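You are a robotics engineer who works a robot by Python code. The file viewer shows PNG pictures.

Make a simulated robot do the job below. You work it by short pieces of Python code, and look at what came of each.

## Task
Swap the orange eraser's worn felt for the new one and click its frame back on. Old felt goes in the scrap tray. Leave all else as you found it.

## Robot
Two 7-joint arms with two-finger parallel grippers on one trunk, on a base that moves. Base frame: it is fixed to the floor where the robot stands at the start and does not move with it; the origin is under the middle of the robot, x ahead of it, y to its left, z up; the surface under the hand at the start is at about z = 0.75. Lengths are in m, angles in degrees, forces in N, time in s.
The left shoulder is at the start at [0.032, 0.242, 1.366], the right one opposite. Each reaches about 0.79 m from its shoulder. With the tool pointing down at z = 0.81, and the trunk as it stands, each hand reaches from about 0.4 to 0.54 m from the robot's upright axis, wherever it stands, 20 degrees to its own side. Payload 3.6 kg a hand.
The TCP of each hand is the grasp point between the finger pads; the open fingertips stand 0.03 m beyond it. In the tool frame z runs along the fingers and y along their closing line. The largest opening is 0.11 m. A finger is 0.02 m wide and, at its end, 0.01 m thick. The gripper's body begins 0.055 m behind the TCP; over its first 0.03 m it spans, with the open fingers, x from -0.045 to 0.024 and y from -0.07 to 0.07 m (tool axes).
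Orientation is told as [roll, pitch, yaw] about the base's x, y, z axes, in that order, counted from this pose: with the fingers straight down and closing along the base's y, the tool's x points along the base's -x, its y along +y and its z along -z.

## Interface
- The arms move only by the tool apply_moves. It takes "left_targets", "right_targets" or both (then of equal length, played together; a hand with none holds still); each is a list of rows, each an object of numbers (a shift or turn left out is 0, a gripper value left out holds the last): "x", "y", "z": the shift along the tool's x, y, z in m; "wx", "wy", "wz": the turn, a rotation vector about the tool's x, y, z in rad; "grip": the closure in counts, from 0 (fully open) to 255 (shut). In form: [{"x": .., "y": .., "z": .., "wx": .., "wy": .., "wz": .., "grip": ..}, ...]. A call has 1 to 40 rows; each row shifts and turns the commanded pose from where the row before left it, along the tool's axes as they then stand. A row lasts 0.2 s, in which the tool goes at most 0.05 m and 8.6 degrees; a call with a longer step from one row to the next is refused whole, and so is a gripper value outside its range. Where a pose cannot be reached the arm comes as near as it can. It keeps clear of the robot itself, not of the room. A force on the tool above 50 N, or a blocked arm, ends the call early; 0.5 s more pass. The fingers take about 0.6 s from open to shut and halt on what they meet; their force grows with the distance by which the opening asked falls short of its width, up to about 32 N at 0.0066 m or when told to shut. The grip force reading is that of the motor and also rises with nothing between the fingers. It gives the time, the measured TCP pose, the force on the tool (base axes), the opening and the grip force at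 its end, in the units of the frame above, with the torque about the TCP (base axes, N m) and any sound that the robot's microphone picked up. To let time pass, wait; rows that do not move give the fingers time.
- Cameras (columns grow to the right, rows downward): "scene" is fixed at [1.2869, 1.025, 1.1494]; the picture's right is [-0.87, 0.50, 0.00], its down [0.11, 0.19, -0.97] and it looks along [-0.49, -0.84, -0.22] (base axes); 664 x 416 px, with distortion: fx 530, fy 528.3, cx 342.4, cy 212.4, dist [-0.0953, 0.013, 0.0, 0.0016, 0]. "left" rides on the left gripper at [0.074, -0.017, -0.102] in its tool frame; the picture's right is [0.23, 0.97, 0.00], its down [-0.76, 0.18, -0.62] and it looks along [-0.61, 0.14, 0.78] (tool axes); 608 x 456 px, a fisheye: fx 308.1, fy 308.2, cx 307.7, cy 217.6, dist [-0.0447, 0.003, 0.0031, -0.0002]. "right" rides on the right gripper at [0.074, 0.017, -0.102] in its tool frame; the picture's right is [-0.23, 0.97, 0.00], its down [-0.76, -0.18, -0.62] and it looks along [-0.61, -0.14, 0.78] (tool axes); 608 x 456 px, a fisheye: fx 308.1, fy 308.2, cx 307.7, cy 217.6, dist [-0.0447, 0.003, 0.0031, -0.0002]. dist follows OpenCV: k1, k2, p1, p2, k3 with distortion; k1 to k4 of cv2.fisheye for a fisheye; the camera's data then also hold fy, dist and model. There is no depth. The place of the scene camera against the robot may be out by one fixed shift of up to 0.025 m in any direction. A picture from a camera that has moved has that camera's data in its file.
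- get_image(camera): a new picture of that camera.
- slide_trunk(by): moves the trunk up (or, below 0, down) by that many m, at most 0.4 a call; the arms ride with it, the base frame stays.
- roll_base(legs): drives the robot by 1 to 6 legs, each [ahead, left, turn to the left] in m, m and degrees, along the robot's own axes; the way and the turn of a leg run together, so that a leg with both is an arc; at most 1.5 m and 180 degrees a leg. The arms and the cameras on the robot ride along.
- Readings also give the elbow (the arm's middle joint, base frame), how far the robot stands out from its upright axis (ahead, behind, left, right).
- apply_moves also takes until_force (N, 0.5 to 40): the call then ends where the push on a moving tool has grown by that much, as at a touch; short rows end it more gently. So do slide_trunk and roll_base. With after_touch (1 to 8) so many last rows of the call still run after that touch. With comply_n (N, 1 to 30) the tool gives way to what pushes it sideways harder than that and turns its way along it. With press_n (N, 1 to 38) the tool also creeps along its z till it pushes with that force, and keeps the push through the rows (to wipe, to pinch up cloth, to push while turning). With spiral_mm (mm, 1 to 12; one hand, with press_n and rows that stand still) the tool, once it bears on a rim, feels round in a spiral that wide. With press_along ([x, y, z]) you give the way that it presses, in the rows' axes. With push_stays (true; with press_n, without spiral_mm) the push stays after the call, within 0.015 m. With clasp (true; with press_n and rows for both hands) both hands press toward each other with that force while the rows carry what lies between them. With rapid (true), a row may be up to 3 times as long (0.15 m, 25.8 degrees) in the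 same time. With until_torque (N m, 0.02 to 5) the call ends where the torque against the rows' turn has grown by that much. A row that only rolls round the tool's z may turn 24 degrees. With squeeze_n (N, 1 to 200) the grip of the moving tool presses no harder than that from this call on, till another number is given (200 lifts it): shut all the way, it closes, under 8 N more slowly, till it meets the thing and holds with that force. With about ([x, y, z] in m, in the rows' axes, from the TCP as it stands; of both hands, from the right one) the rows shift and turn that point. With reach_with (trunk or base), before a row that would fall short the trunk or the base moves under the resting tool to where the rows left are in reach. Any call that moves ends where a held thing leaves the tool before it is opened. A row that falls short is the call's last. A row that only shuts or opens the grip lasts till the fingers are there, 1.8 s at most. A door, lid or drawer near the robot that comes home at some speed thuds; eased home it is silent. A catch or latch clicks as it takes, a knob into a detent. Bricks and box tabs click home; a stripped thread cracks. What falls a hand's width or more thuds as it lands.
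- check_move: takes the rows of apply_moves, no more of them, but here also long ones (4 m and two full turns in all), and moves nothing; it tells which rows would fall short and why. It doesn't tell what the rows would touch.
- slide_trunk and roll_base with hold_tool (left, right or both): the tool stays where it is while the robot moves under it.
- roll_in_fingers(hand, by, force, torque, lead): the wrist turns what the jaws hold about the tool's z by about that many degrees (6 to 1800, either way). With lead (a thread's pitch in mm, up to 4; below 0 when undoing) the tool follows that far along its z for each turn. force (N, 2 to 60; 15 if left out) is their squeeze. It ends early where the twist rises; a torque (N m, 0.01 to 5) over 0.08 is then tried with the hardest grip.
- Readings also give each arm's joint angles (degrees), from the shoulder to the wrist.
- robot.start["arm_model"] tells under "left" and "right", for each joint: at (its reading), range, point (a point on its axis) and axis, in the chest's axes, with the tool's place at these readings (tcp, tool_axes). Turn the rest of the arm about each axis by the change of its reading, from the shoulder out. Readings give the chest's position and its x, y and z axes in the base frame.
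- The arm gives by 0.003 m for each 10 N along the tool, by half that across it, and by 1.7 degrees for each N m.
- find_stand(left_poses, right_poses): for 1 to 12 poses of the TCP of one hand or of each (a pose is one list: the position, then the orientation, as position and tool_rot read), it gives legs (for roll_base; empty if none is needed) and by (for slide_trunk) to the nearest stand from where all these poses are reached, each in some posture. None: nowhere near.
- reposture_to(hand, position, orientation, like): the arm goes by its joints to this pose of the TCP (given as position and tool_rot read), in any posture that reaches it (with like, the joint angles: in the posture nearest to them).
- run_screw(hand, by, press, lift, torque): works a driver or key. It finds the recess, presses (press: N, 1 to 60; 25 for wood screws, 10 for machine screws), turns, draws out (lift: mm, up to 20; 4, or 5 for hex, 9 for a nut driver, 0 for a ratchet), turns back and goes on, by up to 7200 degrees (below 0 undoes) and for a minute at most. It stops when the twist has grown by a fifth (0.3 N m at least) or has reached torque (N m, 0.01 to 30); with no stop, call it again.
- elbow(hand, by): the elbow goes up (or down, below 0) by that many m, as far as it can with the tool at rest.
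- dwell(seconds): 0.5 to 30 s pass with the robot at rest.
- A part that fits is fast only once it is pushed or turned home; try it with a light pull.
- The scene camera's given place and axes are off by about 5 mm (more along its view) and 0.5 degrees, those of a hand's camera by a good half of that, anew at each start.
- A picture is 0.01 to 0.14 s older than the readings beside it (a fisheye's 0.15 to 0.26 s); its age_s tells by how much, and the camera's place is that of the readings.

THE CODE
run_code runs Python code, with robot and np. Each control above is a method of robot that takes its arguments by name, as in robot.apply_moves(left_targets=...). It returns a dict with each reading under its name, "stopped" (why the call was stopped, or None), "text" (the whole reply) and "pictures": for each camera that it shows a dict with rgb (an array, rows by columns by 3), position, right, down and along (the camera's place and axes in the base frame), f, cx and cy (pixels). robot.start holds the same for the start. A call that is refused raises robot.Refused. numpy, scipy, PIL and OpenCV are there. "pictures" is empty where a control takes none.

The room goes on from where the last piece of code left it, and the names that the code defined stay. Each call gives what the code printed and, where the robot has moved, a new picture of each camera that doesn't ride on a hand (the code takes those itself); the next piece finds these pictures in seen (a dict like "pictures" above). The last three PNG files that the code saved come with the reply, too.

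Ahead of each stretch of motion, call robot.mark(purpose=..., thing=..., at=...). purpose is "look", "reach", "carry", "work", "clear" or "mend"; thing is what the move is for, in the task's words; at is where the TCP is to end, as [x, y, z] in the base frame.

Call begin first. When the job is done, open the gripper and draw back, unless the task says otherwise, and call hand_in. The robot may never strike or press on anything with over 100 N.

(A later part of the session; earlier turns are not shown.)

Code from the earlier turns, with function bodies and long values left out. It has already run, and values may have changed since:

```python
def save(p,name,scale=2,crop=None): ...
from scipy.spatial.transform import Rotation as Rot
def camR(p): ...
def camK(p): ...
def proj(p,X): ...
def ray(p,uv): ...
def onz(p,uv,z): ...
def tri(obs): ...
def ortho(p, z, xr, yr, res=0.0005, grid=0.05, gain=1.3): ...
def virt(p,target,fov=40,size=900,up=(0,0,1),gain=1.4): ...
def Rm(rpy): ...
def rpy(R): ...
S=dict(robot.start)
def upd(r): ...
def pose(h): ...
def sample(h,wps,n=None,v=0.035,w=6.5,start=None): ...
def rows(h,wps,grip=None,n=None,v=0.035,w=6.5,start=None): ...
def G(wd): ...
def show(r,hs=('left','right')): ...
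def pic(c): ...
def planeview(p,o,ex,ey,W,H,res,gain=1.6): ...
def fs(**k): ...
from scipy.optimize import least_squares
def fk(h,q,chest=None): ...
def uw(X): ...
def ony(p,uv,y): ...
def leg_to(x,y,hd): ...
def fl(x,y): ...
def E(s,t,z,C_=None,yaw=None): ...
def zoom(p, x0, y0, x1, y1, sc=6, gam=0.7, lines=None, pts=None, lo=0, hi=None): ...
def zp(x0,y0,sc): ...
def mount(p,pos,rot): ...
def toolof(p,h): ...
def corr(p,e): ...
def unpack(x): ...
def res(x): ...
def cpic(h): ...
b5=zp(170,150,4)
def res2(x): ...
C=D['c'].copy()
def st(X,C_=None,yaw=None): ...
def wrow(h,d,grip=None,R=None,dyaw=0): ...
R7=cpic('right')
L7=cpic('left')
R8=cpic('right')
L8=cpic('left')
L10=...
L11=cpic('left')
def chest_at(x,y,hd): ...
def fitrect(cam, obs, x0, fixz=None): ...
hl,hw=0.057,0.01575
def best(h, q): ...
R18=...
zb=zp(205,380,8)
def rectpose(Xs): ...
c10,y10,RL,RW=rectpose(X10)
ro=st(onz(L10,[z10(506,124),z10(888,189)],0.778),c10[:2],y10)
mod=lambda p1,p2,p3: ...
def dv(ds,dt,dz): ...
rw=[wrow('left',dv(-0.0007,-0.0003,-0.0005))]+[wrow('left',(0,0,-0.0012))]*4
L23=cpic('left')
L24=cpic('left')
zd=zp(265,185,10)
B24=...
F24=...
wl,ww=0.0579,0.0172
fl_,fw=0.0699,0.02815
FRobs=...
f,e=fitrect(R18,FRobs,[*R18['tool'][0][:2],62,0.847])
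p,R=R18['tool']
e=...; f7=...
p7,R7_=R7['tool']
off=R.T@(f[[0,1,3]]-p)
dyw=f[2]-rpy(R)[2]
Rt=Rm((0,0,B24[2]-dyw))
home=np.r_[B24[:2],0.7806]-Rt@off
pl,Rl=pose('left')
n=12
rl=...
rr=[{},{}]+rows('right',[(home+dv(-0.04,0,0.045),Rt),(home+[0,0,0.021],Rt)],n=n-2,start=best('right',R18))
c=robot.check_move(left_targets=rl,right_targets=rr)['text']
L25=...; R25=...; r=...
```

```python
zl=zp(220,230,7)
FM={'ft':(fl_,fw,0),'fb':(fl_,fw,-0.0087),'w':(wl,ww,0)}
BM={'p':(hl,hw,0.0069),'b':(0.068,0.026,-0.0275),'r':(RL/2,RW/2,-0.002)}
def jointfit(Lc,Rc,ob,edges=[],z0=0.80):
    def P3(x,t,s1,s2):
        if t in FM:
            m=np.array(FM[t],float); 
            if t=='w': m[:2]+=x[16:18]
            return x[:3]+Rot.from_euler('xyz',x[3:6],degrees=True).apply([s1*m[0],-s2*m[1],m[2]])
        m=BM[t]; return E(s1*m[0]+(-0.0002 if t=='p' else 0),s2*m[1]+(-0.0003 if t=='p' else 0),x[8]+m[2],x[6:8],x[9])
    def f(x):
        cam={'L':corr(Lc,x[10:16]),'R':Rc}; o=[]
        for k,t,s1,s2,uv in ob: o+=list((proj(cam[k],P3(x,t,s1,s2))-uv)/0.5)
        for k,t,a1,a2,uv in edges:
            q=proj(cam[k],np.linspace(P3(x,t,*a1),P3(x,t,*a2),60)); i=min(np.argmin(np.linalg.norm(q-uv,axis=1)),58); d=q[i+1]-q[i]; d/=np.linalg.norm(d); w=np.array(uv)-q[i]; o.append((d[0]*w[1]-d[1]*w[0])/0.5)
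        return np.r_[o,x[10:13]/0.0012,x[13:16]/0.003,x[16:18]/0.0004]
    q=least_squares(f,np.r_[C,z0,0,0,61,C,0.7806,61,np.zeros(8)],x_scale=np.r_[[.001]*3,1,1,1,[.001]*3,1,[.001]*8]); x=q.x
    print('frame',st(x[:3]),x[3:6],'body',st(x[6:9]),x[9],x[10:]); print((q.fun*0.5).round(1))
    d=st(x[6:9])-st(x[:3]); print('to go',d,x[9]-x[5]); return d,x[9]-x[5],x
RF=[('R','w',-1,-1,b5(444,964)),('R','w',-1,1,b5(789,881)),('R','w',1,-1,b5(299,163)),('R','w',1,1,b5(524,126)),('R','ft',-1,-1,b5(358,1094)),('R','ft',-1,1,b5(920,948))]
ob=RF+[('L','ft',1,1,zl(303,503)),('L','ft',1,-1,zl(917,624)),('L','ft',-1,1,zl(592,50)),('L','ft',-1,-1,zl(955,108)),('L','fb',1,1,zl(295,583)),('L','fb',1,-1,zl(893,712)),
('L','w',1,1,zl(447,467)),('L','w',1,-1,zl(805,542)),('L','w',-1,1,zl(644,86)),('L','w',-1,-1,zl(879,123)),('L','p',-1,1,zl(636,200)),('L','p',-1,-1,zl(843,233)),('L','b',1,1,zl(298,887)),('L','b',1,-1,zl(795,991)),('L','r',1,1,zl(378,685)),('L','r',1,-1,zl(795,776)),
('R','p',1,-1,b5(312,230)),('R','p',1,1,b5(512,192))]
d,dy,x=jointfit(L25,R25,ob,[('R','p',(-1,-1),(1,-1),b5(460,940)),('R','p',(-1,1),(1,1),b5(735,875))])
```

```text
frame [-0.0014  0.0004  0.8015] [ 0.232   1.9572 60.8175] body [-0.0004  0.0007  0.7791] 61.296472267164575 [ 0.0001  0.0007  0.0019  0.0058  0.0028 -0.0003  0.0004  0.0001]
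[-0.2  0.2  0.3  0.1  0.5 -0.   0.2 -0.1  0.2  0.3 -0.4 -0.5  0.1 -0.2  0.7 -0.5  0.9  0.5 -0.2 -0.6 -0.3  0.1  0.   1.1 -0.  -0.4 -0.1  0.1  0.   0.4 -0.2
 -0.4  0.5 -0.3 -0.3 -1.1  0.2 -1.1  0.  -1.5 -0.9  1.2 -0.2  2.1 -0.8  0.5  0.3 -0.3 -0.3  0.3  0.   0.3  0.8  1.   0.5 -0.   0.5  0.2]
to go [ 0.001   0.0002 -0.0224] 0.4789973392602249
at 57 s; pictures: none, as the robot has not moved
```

```python
z7=zp(170,170,4)
def zat(cam,uv,P_):
    v=ray(cam,uv)[0]; t=(P_[:2]-cam['position'][:2])@v[:2]/(v[:2]@v[:2]); return (cam['position']+t*v)[2]
for s_,t_,u7,u8 in [(fl_,fw,(103,692),(130,597)),(fl_,-fw,(742,845),(796,742)),(-fl_,-fw,(735,468),(762,398)),(0.001,-fw,(745,640),(778,545))]:
    print(s_,zat(L8,z7(*u8),E(s_,t_,0))-zat(L7,z7(*u7),E(s_,t_,0)))
def frame_move(x,Rc,dz,kp=1.0,ky=1.0):
    p,R=Rc['tool']; Rf=Rot.from_euler('xyz',x[3:6],degrees=True).as_matrix()
    Rg=Rot.from_euler('xyz',[x[3]*0.5,x[4]*(1-kp),x[5]+ky*(x[9]-x[5])],degrees=True).as_matrix(); Dr=Rg@Rf.T
    return x[6:9]+[0,0,dz]+Dr@(p-x[:3]),Dr@R
pg,Rg=frame_move(x,R25,0.0115,0.9,0.7); print(st(pg),rpy(Rg))
r=upd(robot.apply_moves(right_targets=rows('right',[(pg,Rg)],n=3,start=R25['tool']))); show(r,['right'])
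L26=cpic('left'); R26=cpic('right'); print(st(R26['tool'][0]),rpy(R26['tool'][1]))
save(zoom(L26,220,230,400,400,7),'a.png',1); save(zoom(R26,170,150,450,456,4),'b.png',1)
```

```text
0.0699 0.008654143211382692
0.0699 0.009552586139287
-0.0699 0.01423130148320062
0.001 0.013753192898564692
[-0.01    0.0002  0.8135] [-0.1732 -1.6604 61.0217]
t 57.9 stopped None
right ('position', [0.1929, -0.4064, 0.8133]) ('tool_rot', [-0.3, -1.7, 61.2]) ('ft_force', [-0.9, -0.2, 0.5]) ('torque', [0.03, -0.03, 0.0]) ('width', 0.0559) ('finger_force', 31.9) ('elbow', [-0.0158, -0.6023, 0.9411])
  > right joints allow a turn about the tool's z of: [140.0, -200.0]
[-0.009  -0.      0.8133] [-0.4548 -1.6262 61.2389]
at 58 s; pictures: scene, a.png, b.png
```

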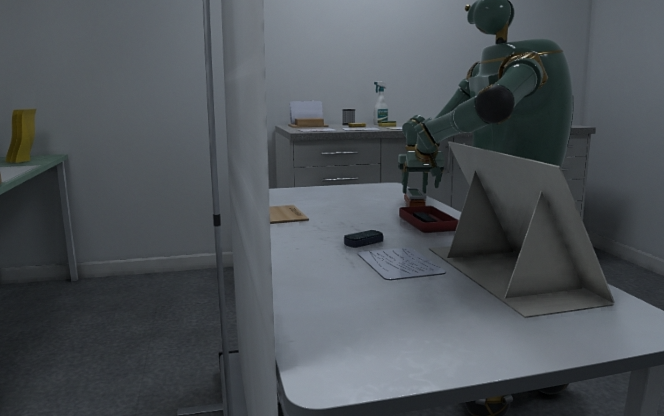

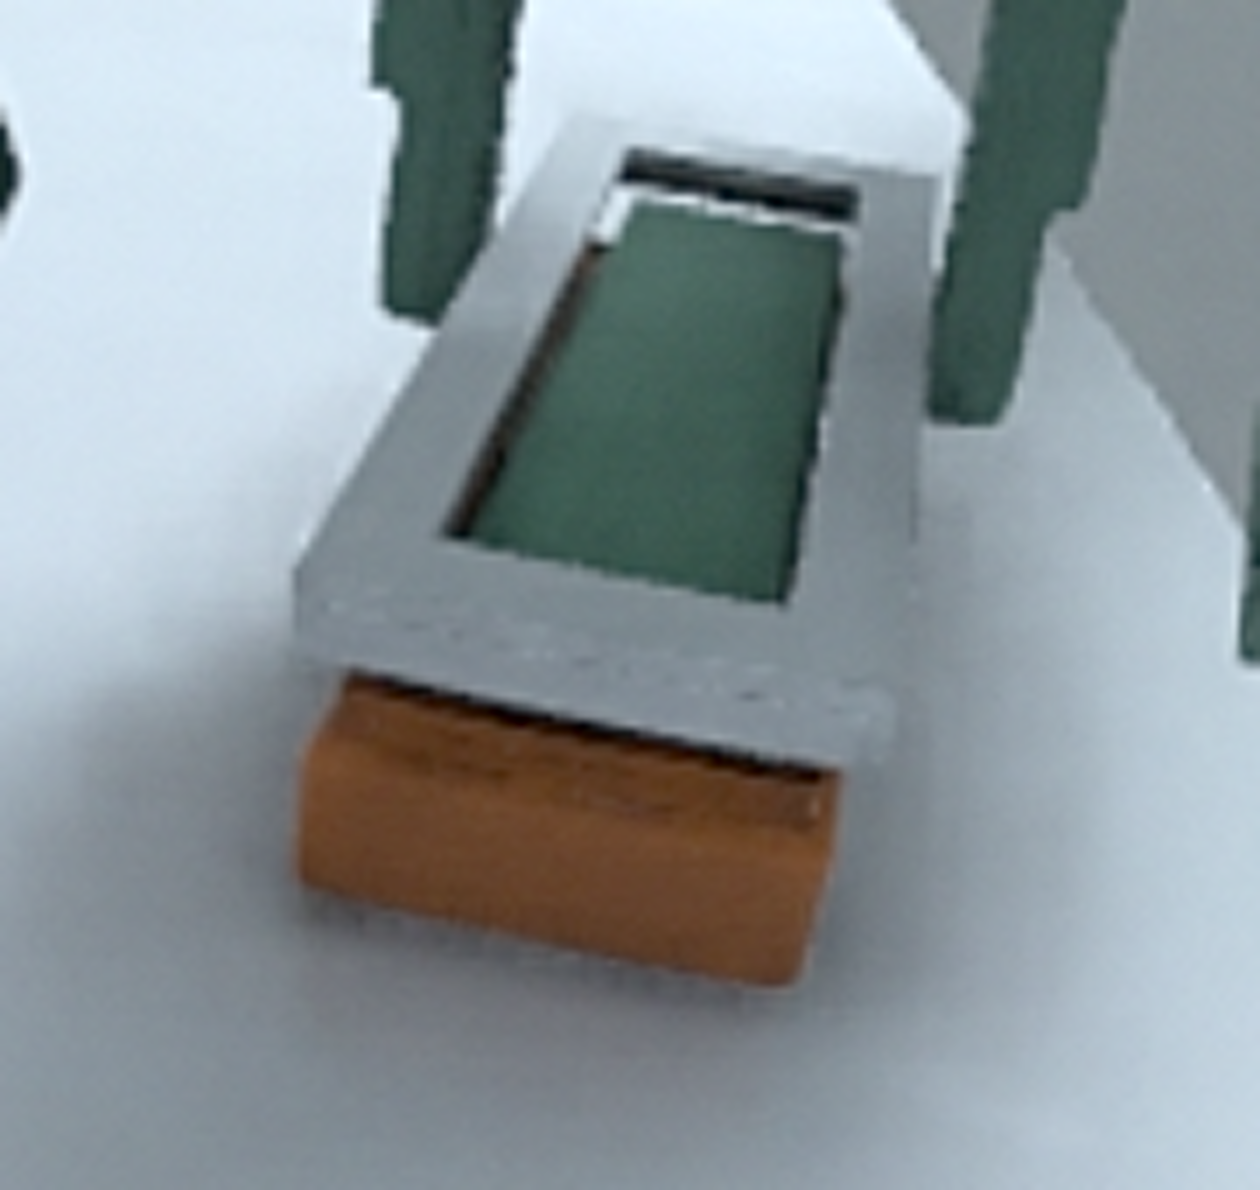

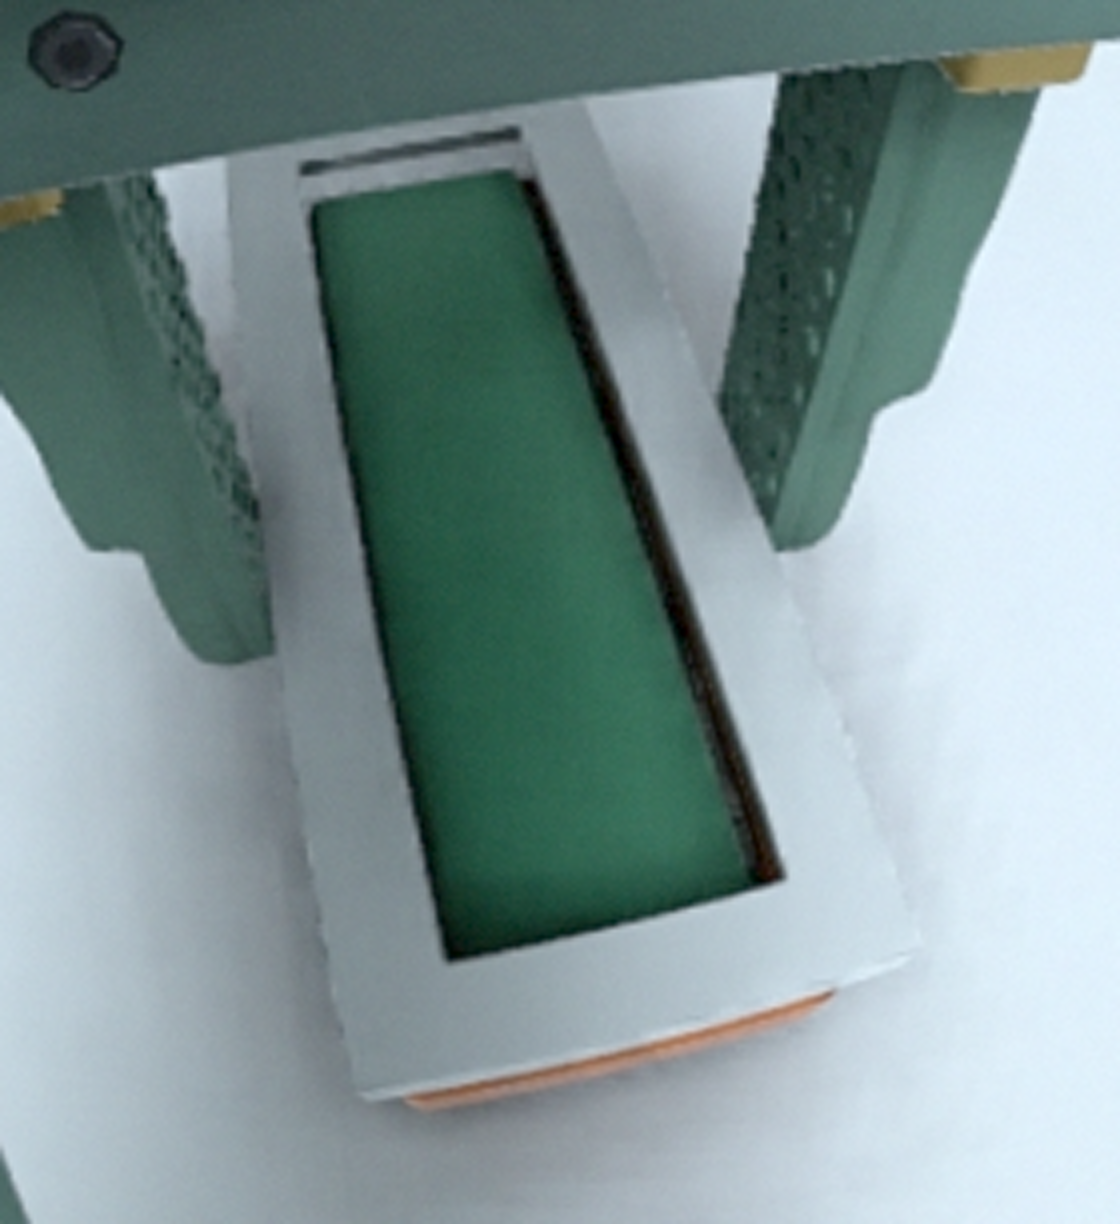

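```python
BM['sh']=(0.068,0.026,-0.0105)
LB=[('L','p',-1,1,zl(636,200)),('L','p',-1,-1,zl(843,233)),('L','b',1,1,zl(298,887)),('L','b',1,-1,zl(795,991))]
ob=RF+LB+[('L','ft',1,1,zl(293,571)),('L','ft',-1,1,zl(574,114)),('L','ft',-1,-1,zl(938,174)),('L','fb',1,-1,zl(879,775)),
('L','w',1,1,zl(438,535)),('L','w',1,-1,zl(793,606)),('L','w',-1,1,zl(626,149)),('L','w',-1,-1,zl(861,186)),
('R','p',1,-1,b5(313,206)),('R','p',1,1,b5(517,169))]
d,dy,x=jointfit(L26,R26,ob,[('R','p',(-1,-1),(1,-1),b5(416,780)),('R','p',(-1,1),(1,1),b5(747,875)),('R','sh',(-1,-1),(-1,1),b5(470,1102)),('R','sh',(-1,-1),(-1,1),b5(790,1022)),('L','p',(-1,1),(1,1),zl(472,530)),('L','p',(-1,-1),(1,-1),zl(780,595))],0.79)
save(np.vstack([zoom(q,245,355,415,435,7) for q in (R8,R26)]),'b.png',1)
```

```text
frame [0.0003 0.0004 0.7912] [ 0.0276  0.5535 61.2958] body [-0.0018  0.0003  0.7775] 61.1501434659643 [-0.     -0.0019  0.0023  0.0035  0.0024  0.0007  0.0003  0.    ]
[-0.   0.3  0.1  0.2  0.4  0.3  0.2  0.   0.9 -0.1 -1.2 -0.7  0.2  0.6 -0.4 -0.3 -0.   0.7  0.   0.3 -0.  -0.2  0.9  0.4  0.1 -0.5 -0.   0.6  0.1 -0.4  0.2
 -0.3 -0.1 -0.  -0.  -0.8 -0.1 -0.1 -0.2 -1.1 -0.  -0.3  0.7  0.3  0.8 -0.1 -0.  -0.8  1.   0.6  0.4  0.1  0.4  0.1]
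to go [-0.0021 -0.0001 -0.0137] -0.145632210238972
at 58 s; pictures: b.png
```

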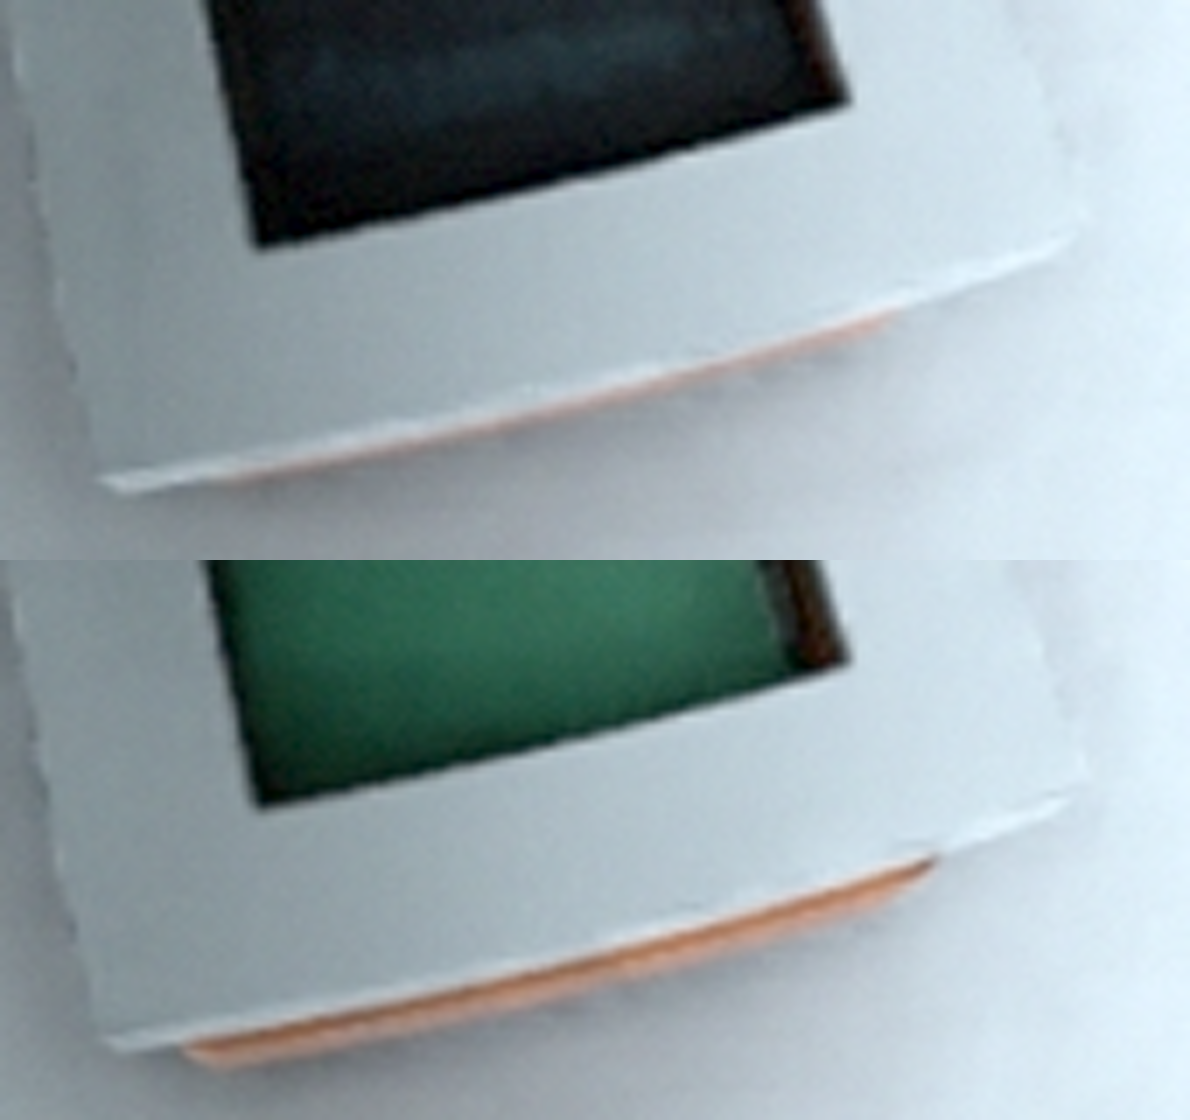

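```python
robot.mark(purpose='work',thing="frame (click it back on)",at=E(-0.0105,0,0.802).tolist())
rw=[wrow('right',dv(-0.0012,-0.0002,-0.0005)),wrow('right',dv(-0.0006,-0.0001,-0.001))]+[wrow('right',(0,0,-0.0017))]*7
r=upd(robot.apply_moves(right_targets=rw,until_force=5)); show(r,['right'])
L27=cpic('left'); R27=cpic('right'); print(st(R27['tool'][0]),rpy(R27['tool'][1]))
save(zoom(L27,220,230,400,400,7),'a.png',1); save(zoom(R27,170,150,450,456,4),'b.png',1)
```

```text
t 60.2 stopped None
right ('position', [0.1909, -0.4073, 0.8034]) ('tool_rot', [0.0, -2.3, 61.3]) ('ft_force', [-0.2, -0.6, 3.2]) ('torque', [0.29, -0.01, -0.02]) ('width', 0.0559) ('finger_force', 31.8) ('elbow', [-0.028, -0.6019, 0.9346])
  > right joints allow a turn about the tool's z of: [140.0, -200.0]
  > heard: snap
[-0.0111 -0.0015  0.8023] [-0.116  -2.0589 61.2208]
at 60 s; pictures: scene, a.png, b.png
```

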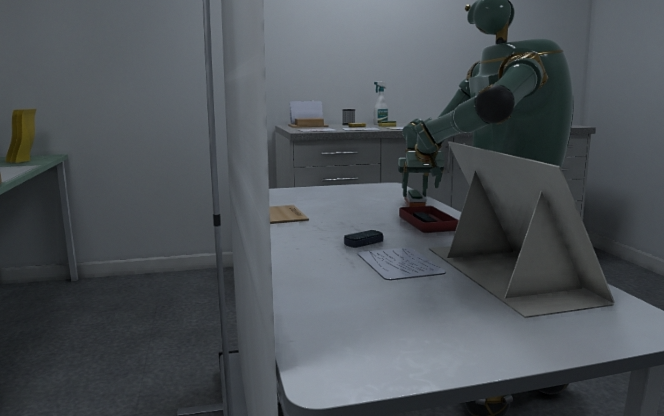

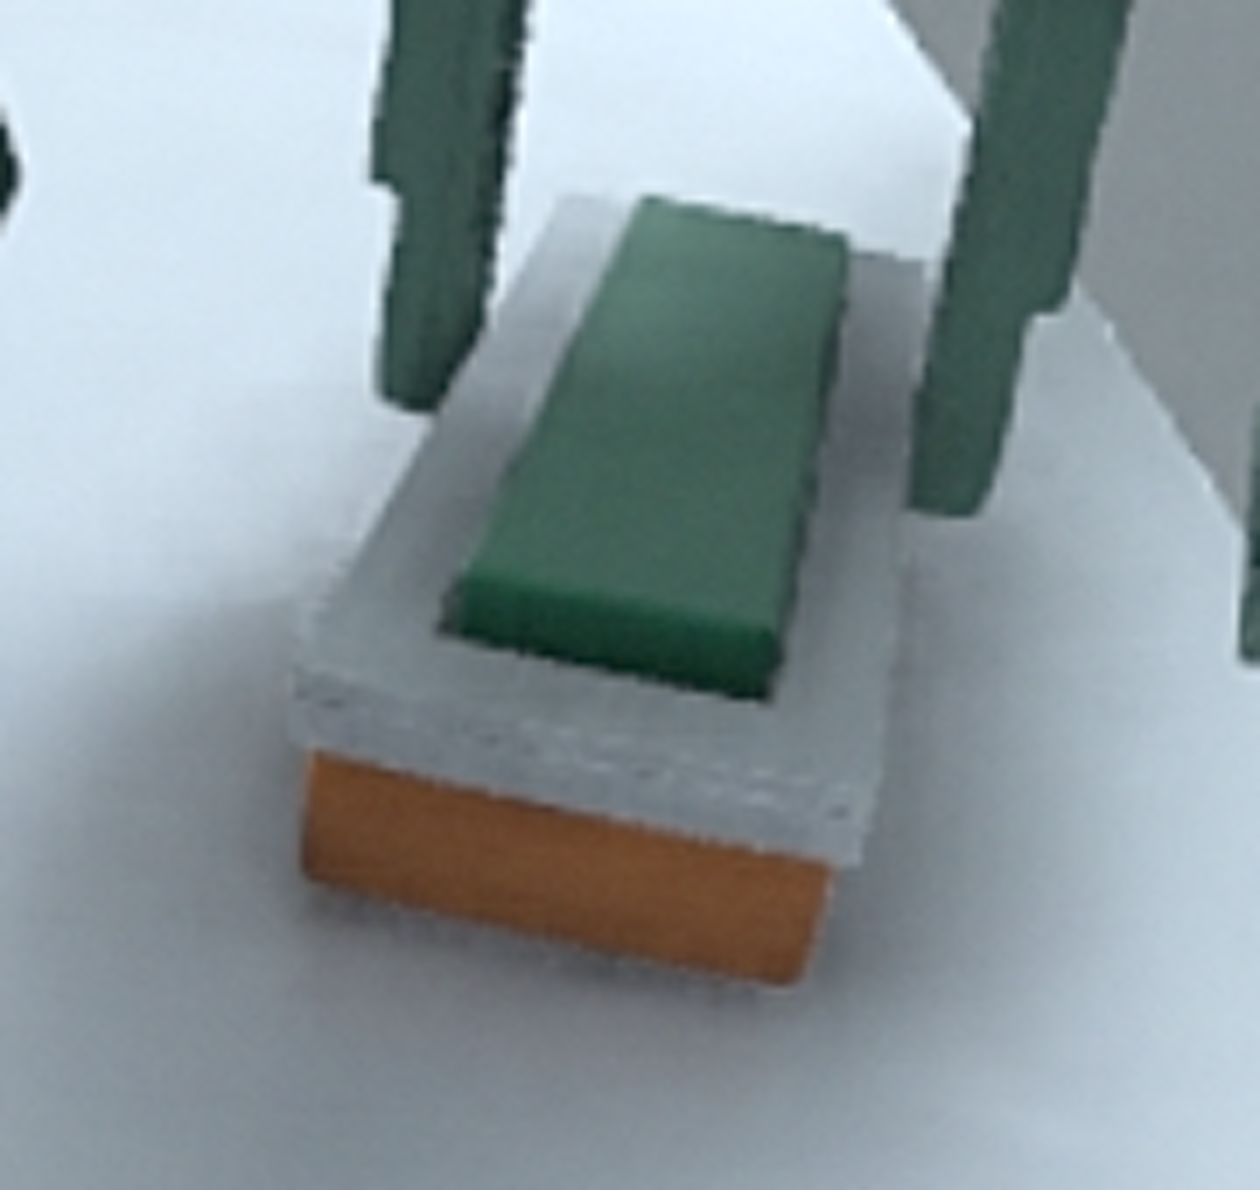

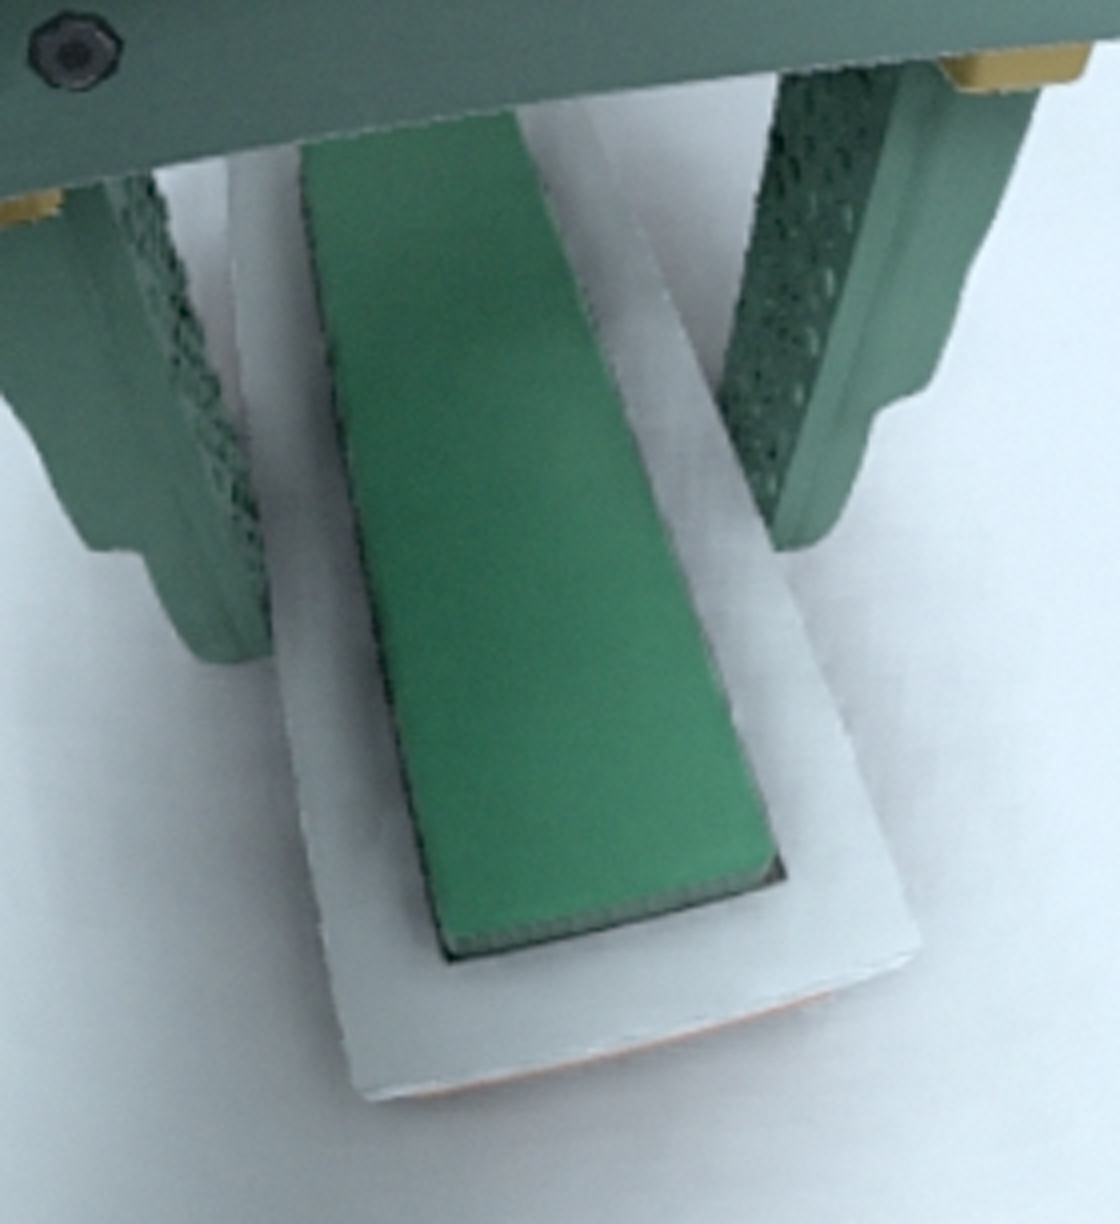

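```python
ob=RF[:2]+RF[4:]+[('L','p',-1,1,zl(640,196)),('L','p',-1,-1,zl(848,234)),('L','b',1,1,zl(300,881)),('L','b',1,-1,zl(795,991)),('L','p',1,1,zl(463,575)),('L','p',1,-1,zl(778,632)),
('L','ft',1,1,zl(291,667)),('L','ft',-1,1,zl(561,194)),('L','ft',-1,-1,zl(925,261)),('L','fb',1,-1,zl(860,868)),('L','fb',1,1,zl(289,742)),
('L','w',1,1,zl(435,628)),('L','w',1,-1,zl(773,703)),('R','p',-1,-1,b5(446,942)),('R','p',-1,1,b5(777,862))]
d,dy,x=jointfit(L27,R27,ob,[('R','sh',(-1,-1),(-1,1),b5(470,1091)),('R','sh',(-1,-1),(-1,1),b5(790,1011))],0.78)
save(np.vstack([zoom(q,245,355,415,435,7) for q in (R7,R27)]),'b.png',1)
```

```text
frame [-0.0015 -0.0013  0.7808] [-0.4051 -0.4806 61.3728] body [-0.0029 -0.0014  0.7803] 61.05204246187182 [-0.0012 -0.      0.0024  0.0017  0.001  -0.0016  0.0004 -0.    ]
[-0.   0.2  0.3  0.4  0.8 -0.1 -1.1 -0.4  0.2  0.2 -0.4 -0.  -0.3  0.4 -0.6  0.7  0.2  0.3  0.3 -0.8 -0.3 -0.   0.2 -0.3  0.5 -0.6  0.   0.7  0.4  0.3  0.2
 -0.8 -0.4 -0.3 -0.2 -1.7 -0.9 -2.1  2.7  2.1 -0.5 -0.   1.   0.3  0.2 -0.3  0.5 -0. ]
to go [-0.0014 -0.0001 -0.0005] -0.3207313834059562
at 60 s; pictures: b.png
```

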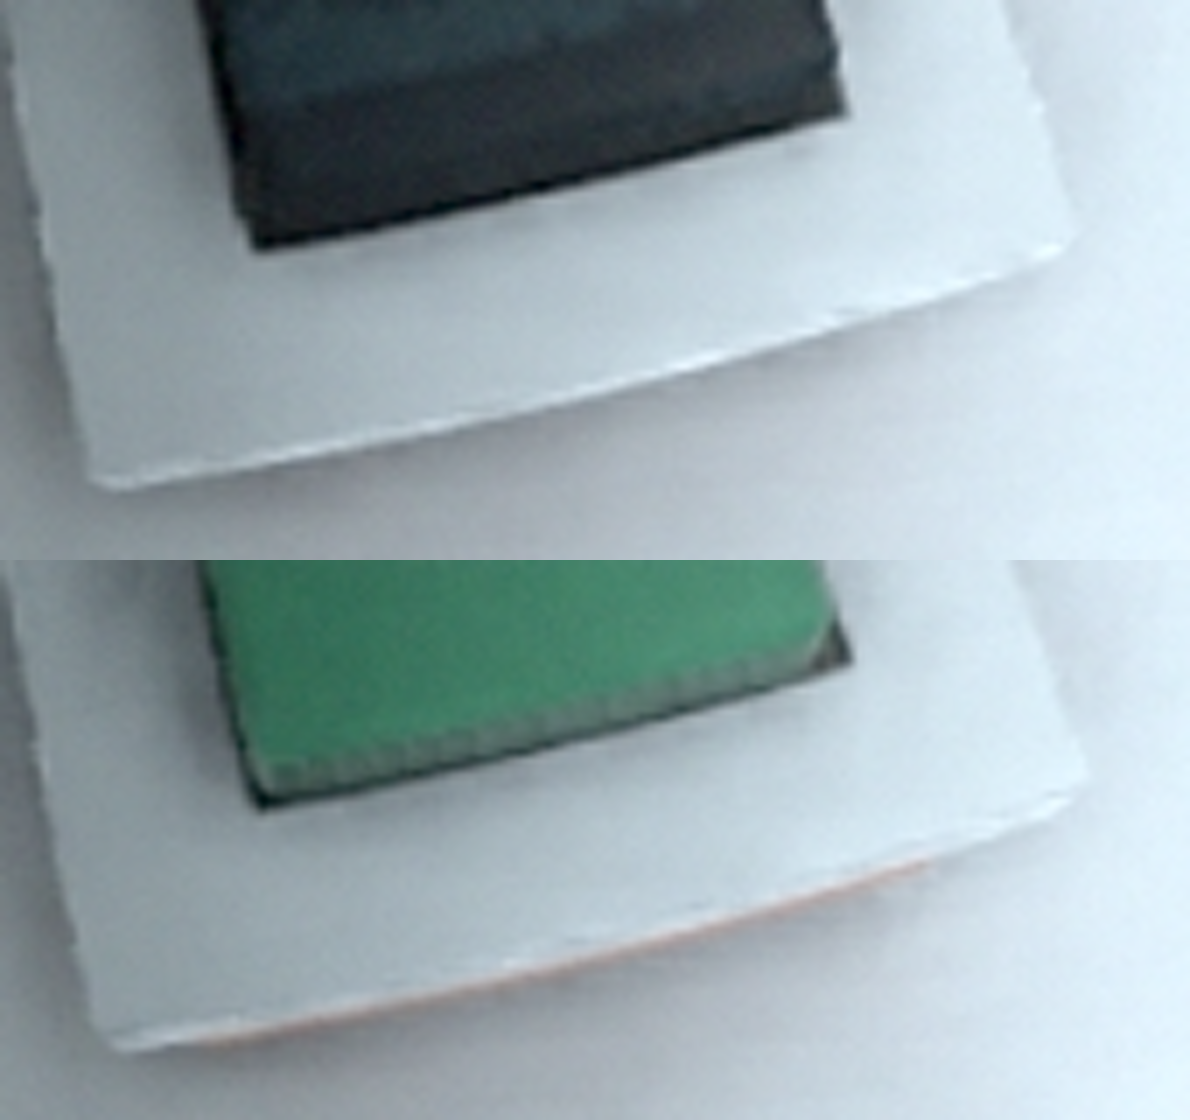

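```python
robot.mark(purpose='work',thing="frame (press it home)",at=(np.array(S['right_position'])-[0,0,0.001]).tolist())
pa=(pose('right')[1].T@[0,0,-1]).tolist()
r=upd(robot.apply_moves(right_targets=[{},{},{}],press_n=20,press_along=pa)); show(r,['right'])
L28=cpic('left'); R28=cpic('right'); print(st(R28['tool'][0]),rpy(R28['tool'][1]))
save(zoom(L28,220,230,400,400,7),'a.png',1); save(zoom(R28,170,150,450,456,4),'b.png',1)
```

```text
t 61.0 stopped None
right ('position', [0.1913, -0.4074, 0.8031]) ('tool_rot', [0.1, -2.2, 61.1]) ('ft_force', [-2.2, -1.7, 20.5]) ('torque', [0.35, 0.23, -0.01]) ('width', 0.0559) ('finger_force', 31.5) ('elbow', [-0.0281, -0.6014, 0.9334])
  > left_mean force: [-0.08, 0.22, -0.07]
  > right_mean force: [-1.44, -1.0, 16.16]
  > right joints allow a turn about the tool's z of: [150.0, -200.0]
[-0.0103 -0.0005  0.8028] [ 0.1104 -2.1769 61.2246]
at 61 s; pictures: scene, a.png, b.png
```

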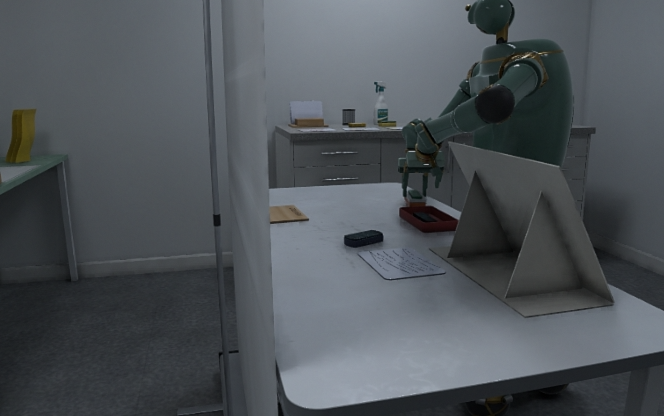

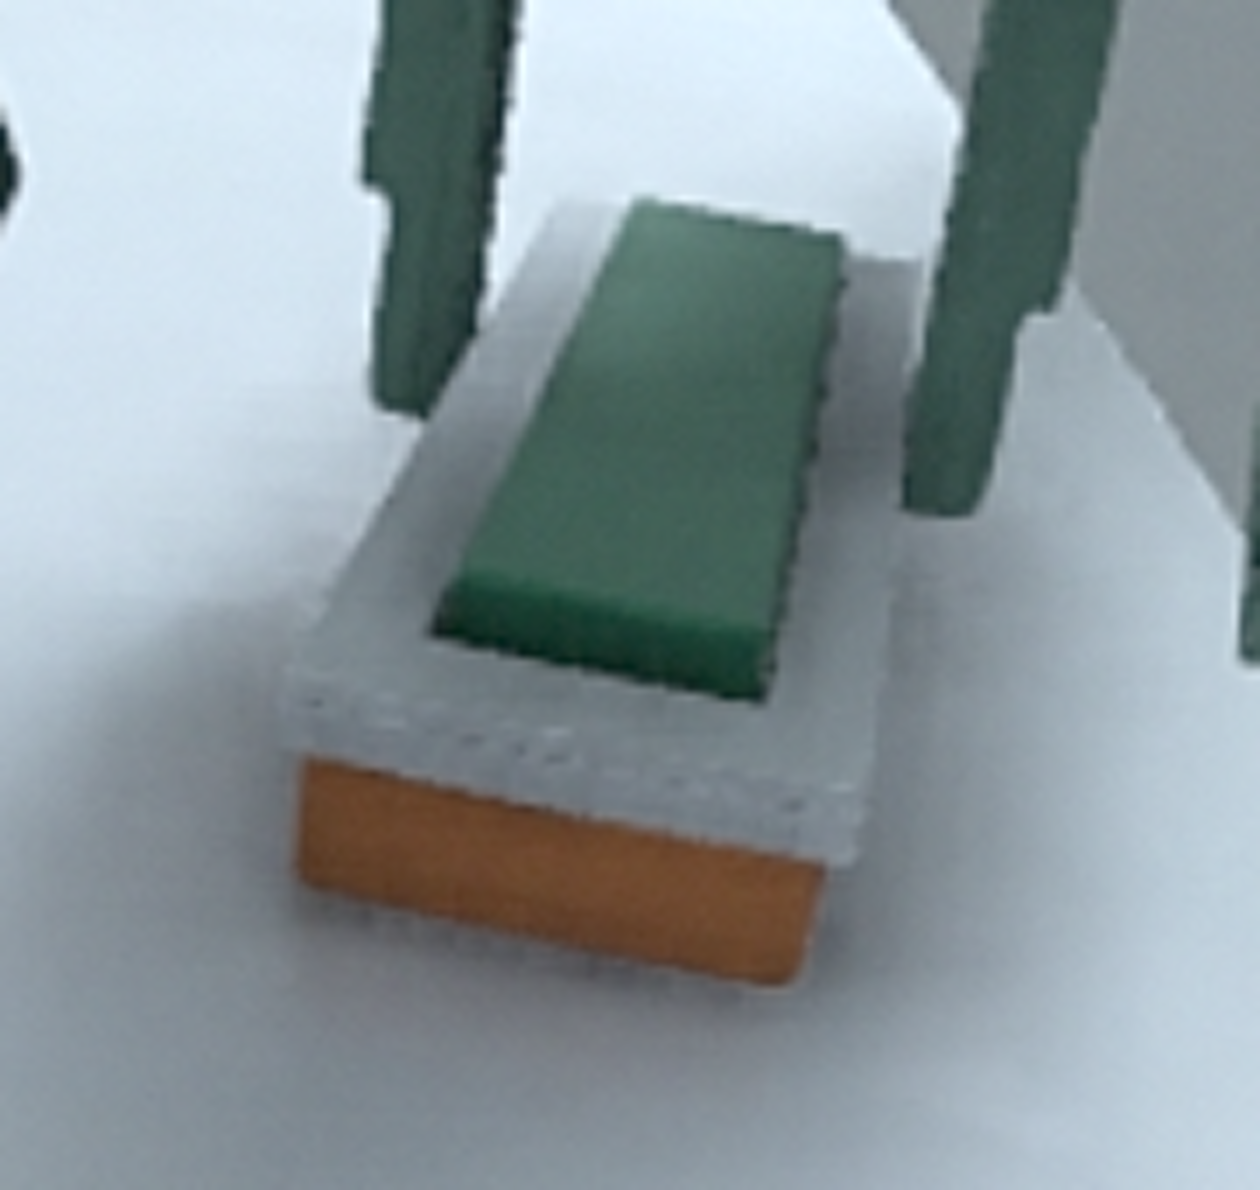

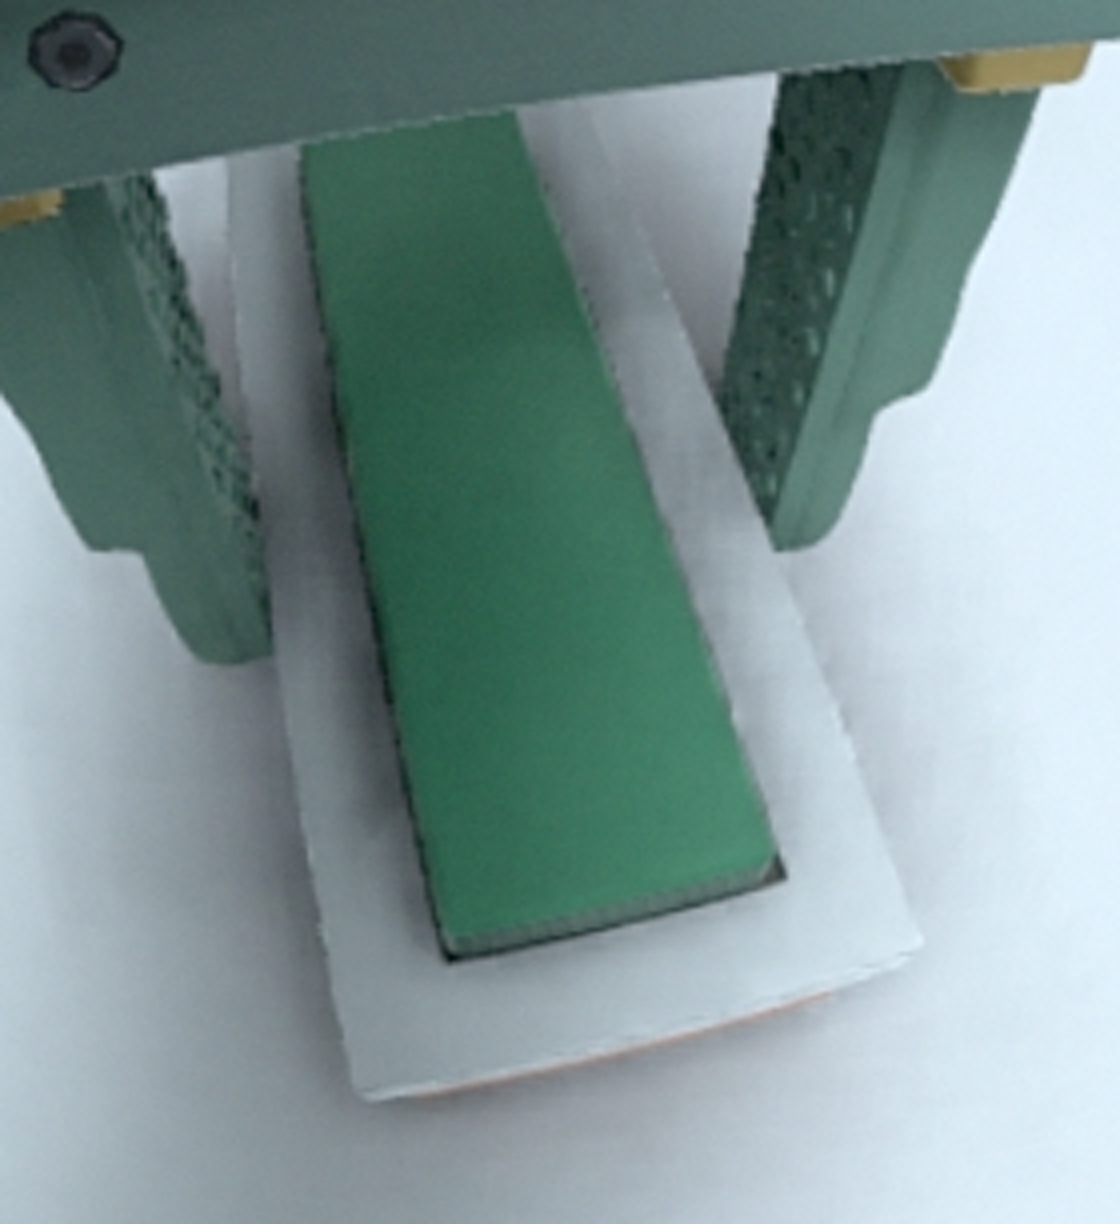

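```python
robot.mark(purpose='work',thing="frame (light pull to check it holds)",at=(np.array(S['right_position'])+[0,0,0.008]).tolist())
r=upd(robot.apply_moves(right_targets=[wrow('right',(0,0,d)) for d in (0.004,0.005,0.004)])); show(r,['right'])
L29=cpic('left'); R29=cpic('right'); print(st(R29['tool'][0]),rpy(R29['tool'][1]))
save(np.hstack([zoom(q,255,230,375,400,5) for q in (L28,L29)]),'a.png',1); save(zoom(R29,170,150,450,456,4),'b.png',1)
```

```text
t 61.9 stopped None
right ('position', [0.1918, -0.4067, 0.8083]) ('tool_rot', [-0.1, -1.6, 61.2]) ('ft_force', [-0.2, 0.0, -0.5]) ('torque', [0.01, -0.01, 0.0]) ('width', 0.0559) ('finger_force', 31.6) ('elbow', [-0.0211, -0.603, 0.9389])
  > right joints allow a turn about the tool's z of: [140.0, -200.0]
[-0.0103  0.      0.8072] [-0.1225 -1.6789 61.2405]
at 62 s; pictures: scene, a.png, b.png
```

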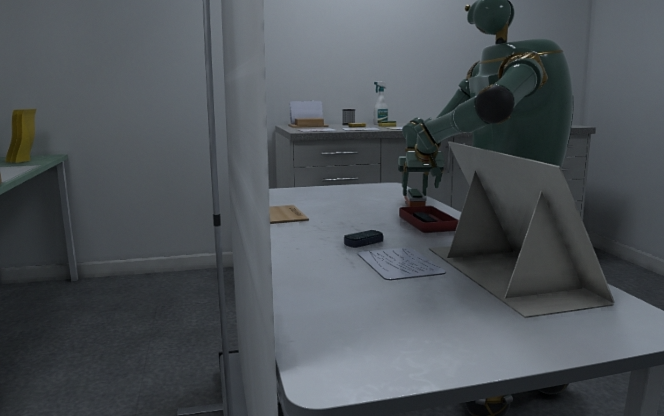

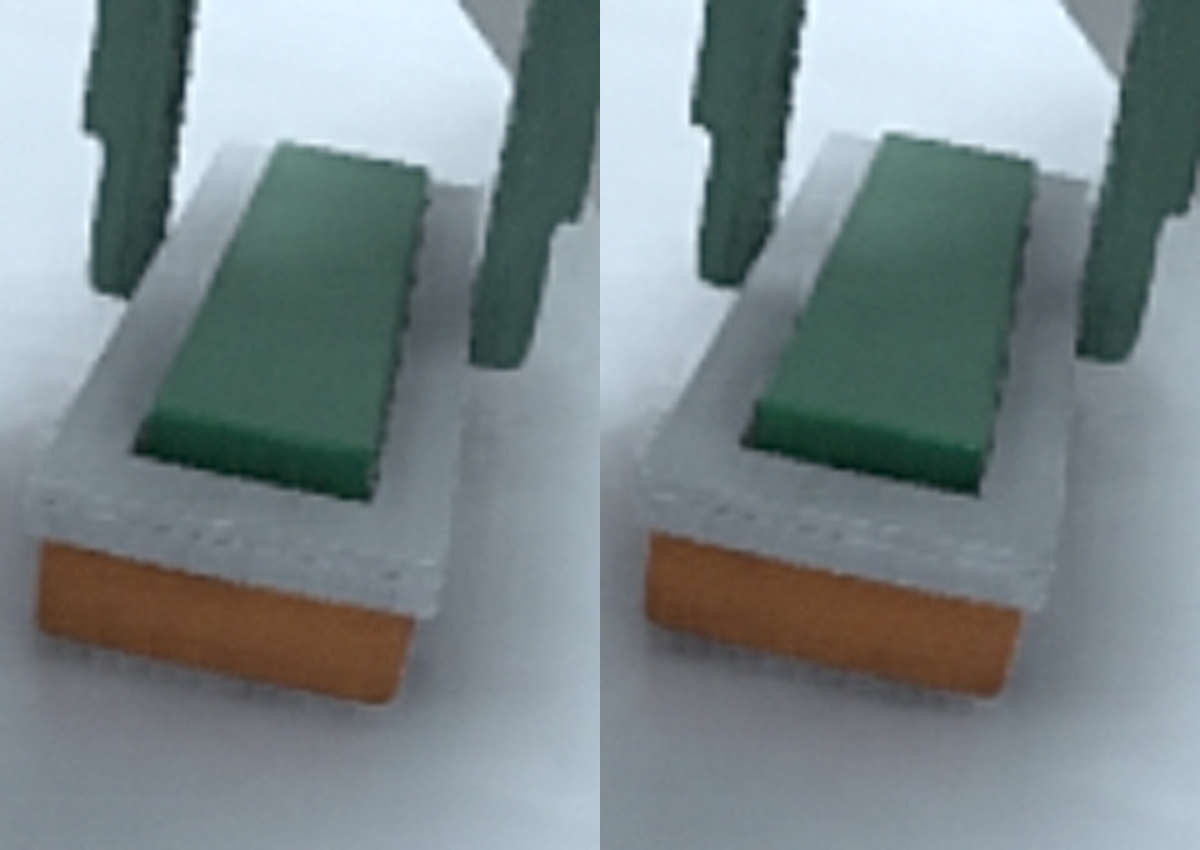

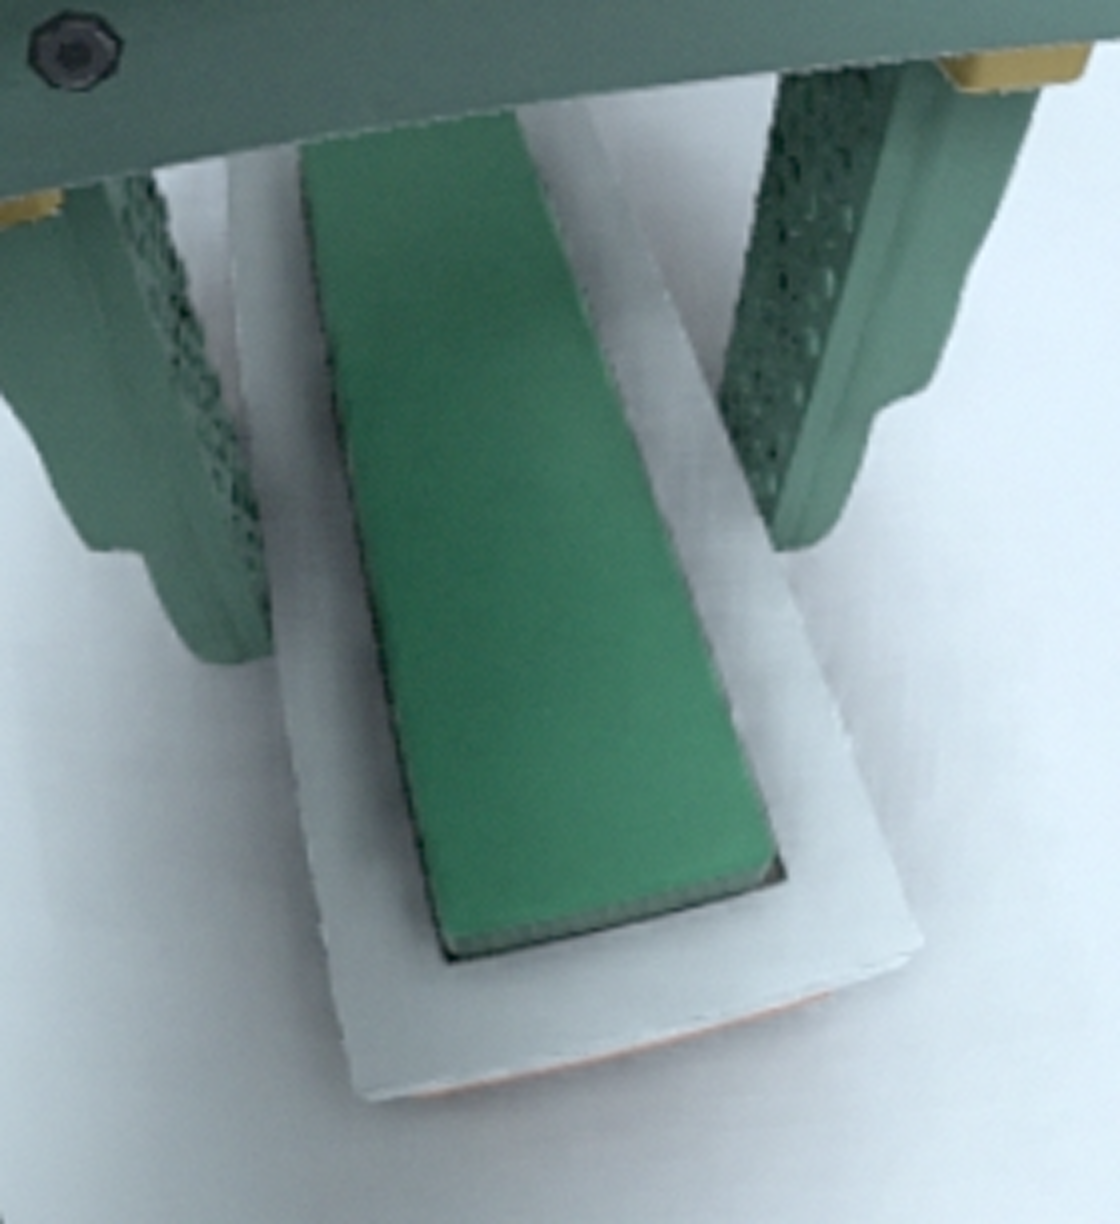

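```python
L29b=cpic('left'); R29b=cpic('right'); print(L29['age_s'],L29b['age_s'])
save(np.hstack([zoom(q,255,230,375,400,5) for q in (L28,L29b)]),'a.png',1)
save(np.vstack([zoom(q,245,355,415,435,7) for q in (R28,R29b)]),'b.png',1)
robot.mark(purpose='carry',thing="orange eraser (set it down)",at=[0.1918,-0.4067,0.803])
r=upd(robot.apply_moves(right_targets=[wrow('right',(0,0,-0.002))]*4,until_force=3)); show(r,['right'])
```

```text
0.24 0.24
t 63.3 stopped stopped in row 4 (right hand): the force on the tool changed by as much as was asked; the commanded pose now lies on the row's line, as far along as the tool got
right ('position', [0.191, -0.409, 0.8048]) ('tool_rot', [0.0, -1.8, 61.2]) ('ft_force', [-0.7, 0.8, -0.2]) ('torque', [0.06, -0.04, 0.03]) ('width', 0.0559) ('finger_force', 32.5) ('elbow', [-0.0237, -0.5993, 0.9345])
  > right joints allow a turn about the tool's z of: [140.0, -200.0]
  > stopped in row 4 (right hand): the force on the tool changed by as much as was asked; the commanded pose now lies on the row's line, as far along as the tool got
at 63 s; pictures: scene, a.png, b.png
```

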